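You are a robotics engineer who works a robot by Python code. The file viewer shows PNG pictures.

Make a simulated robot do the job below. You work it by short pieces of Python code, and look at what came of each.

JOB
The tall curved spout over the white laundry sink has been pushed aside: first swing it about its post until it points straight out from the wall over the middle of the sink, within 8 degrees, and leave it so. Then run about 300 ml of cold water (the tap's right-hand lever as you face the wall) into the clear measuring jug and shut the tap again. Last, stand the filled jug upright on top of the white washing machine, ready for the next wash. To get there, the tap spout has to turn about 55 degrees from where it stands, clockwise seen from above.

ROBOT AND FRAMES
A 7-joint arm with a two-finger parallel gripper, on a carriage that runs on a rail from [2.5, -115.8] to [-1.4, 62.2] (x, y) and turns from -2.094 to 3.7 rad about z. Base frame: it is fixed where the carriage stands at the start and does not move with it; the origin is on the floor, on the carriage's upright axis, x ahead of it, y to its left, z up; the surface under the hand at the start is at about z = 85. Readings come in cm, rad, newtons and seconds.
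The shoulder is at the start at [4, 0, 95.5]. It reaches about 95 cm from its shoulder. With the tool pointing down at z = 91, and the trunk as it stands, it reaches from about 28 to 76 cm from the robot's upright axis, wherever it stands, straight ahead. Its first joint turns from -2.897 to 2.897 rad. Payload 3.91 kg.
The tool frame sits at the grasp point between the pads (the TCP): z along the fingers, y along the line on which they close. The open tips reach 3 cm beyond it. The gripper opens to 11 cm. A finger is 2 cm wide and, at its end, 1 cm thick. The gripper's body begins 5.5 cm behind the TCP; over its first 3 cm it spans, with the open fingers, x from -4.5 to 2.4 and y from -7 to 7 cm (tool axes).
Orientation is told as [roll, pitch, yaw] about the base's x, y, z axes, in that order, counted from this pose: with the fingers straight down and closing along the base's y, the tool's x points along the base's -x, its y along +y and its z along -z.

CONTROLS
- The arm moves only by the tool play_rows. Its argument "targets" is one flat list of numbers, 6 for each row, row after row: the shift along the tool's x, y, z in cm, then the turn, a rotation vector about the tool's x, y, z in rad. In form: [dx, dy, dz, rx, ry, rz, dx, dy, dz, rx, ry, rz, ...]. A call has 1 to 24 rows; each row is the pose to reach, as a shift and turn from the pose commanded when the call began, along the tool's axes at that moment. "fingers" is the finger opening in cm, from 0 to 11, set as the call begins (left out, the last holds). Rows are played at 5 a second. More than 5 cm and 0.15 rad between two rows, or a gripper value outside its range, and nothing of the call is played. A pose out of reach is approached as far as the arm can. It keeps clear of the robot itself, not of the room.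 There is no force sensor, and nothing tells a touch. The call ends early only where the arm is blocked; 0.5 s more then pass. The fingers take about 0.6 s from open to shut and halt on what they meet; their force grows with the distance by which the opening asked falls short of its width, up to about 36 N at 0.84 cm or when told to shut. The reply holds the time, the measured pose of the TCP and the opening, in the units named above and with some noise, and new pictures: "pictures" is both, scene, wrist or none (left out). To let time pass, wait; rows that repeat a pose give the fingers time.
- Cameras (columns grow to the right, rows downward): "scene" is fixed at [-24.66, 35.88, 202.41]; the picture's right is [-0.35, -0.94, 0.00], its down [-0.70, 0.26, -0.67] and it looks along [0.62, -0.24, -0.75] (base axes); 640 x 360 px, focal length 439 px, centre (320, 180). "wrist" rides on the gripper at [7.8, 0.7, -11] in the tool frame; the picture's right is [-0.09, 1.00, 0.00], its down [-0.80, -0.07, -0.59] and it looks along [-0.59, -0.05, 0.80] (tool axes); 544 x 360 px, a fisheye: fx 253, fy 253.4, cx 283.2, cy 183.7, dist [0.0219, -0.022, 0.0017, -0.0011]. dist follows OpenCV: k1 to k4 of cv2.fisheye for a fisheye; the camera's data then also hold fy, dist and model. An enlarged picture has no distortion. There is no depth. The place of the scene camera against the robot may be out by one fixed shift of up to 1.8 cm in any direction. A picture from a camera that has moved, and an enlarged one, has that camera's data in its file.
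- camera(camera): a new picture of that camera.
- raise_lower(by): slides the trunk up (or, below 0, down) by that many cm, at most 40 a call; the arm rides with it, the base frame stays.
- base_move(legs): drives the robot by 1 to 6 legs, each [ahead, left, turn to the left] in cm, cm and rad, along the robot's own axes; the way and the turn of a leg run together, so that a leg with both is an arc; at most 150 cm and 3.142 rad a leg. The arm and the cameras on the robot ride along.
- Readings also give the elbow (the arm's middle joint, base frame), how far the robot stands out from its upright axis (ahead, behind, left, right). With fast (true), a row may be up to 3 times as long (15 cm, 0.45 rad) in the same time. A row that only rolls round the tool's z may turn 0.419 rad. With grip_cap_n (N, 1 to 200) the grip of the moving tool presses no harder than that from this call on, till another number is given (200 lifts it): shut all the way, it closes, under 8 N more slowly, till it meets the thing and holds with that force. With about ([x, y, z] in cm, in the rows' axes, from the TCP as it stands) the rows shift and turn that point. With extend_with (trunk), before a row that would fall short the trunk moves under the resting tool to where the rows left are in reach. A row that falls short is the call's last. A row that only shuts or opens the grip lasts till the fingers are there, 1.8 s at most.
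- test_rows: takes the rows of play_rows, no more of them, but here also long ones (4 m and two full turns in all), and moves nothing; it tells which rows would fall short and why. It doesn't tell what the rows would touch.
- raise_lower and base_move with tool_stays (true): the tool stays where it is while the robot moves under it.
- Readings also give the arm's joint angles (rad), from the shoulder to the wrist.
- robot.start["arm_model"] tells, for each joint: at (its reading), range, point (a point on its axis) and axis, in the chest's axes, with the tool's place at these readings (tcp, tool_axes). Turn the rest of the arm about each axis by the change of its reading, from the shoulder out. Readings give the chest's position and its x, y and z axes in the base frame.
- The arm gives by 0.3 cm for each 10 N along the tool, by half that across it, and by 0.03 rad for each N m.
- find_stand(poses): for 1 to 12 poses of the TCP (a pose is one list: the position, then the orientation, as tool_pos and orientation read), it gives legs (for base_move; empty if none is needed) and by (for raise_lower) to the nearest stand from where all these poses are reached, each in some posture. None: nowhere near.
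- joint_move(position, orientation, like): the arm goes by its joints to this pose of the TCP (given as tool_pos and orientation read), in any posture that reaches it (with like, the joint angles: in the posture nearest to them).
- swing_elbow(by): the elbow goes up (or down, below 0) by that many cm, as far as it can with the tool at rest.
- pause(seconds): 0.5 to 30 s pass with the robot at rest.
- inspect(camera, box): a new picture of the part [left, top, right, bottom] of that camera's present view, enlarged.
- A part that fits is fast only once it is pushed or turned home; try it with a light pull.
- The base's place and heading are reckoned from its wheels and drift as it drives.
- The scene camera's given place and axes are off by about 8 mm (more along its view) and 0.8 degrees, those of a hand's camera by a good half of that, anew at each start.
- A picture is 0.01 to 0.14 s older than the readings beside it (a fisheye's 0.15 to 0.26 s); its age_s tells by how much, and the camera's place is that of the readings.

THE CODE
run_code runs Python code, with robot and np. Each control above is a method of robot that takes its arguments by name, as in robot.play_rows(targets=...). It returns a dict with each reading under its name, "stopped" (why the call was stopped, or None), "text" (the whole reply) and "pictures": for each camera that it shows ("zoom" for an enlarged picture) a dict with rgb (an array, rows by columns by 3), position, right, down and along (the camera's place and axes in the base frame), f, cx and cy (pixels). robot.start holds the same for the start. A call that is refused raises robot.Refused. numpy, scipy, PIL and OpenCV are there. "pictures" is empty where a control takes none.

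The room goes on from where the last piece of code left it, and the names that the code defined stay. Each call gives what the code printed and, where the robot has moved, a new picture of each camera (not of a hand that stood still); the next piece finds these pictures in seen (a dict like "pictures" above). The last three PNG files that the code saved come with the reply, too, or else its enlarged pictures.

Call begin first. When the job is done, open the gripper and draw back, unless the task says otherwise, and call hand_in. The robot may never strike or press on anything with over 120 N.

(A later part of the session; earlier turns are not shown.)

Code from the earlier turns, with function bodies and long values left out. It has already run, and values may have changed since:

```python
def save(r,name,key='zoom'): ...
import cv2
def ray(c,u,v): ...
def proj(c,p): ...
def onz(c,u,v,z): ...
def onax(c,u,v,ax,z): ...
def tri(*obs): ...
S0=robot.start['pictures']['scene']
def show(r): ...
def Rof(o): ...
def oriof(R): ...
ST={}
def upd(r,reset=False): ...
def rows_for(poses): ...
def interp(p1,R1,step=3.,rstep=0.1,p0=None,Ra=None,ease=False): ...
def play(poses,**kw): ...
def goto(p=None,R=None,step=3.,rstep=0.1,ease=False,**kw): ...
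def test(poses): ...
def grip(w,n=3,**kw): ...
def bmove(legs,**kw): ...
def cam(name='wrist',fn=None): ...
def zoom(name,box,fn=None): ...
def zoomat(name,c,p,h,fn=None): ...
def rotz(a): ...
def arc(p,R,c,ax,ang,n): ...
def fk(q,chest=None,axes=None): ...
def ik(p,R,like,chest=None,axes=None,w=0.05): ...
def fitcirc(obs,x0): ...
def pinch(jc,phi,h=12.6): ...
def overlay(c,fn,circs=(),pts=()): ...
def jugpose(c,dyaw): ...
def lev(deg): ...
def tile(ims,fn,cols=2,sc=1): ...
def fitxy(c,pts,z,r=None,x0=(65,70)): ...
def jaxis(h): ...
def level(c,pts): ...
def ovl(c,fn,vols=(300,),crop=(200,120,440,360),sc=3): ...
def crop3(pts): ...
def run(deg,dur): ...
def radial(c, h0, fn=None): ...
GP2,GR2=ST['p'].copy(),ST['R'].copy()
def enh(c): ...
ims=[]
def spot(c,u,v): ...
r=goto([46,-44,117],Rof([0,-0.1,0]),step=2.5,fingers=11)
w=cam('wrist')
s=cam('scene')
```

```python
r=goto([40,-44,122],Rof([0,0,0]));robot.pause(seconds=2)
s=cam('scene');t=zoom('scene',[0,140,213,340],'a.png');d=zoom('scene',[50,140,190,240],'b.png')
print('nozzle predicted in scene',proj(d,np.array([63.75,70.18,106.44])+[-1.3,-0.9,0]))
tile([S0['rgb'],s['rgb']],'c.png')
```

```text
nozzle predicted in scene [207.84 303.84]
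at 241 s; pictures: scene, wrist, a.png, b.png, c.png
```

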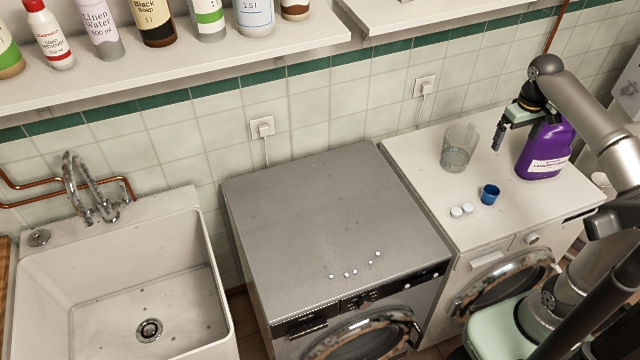

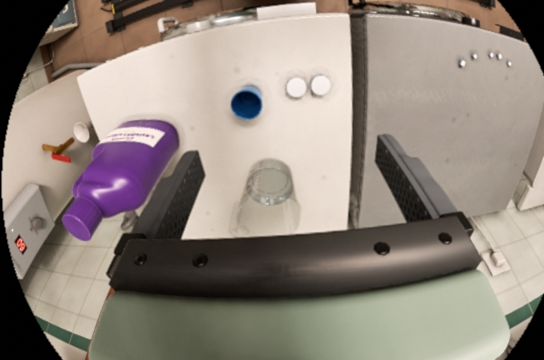

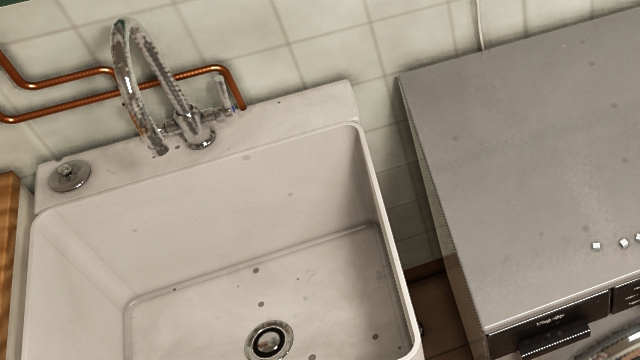

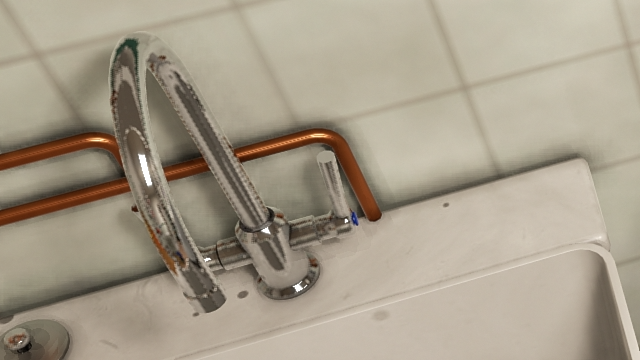

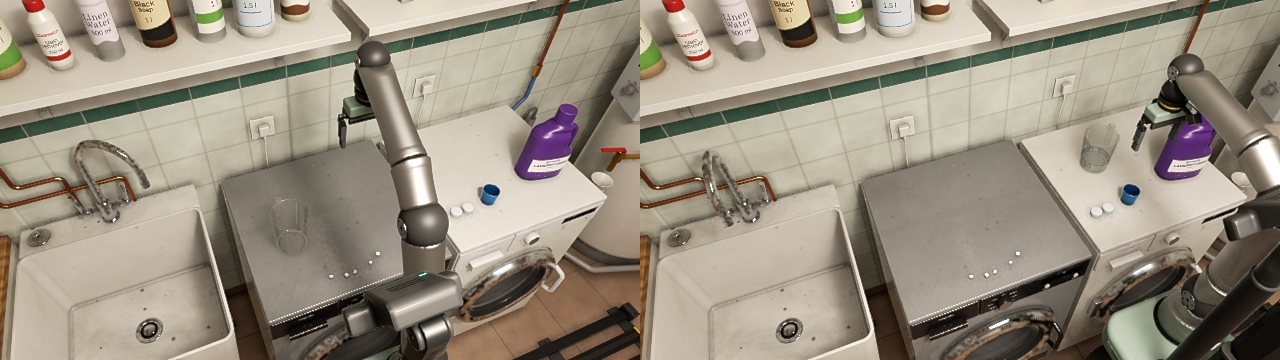

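Request:
hand_in()

```text
Handed in.
```

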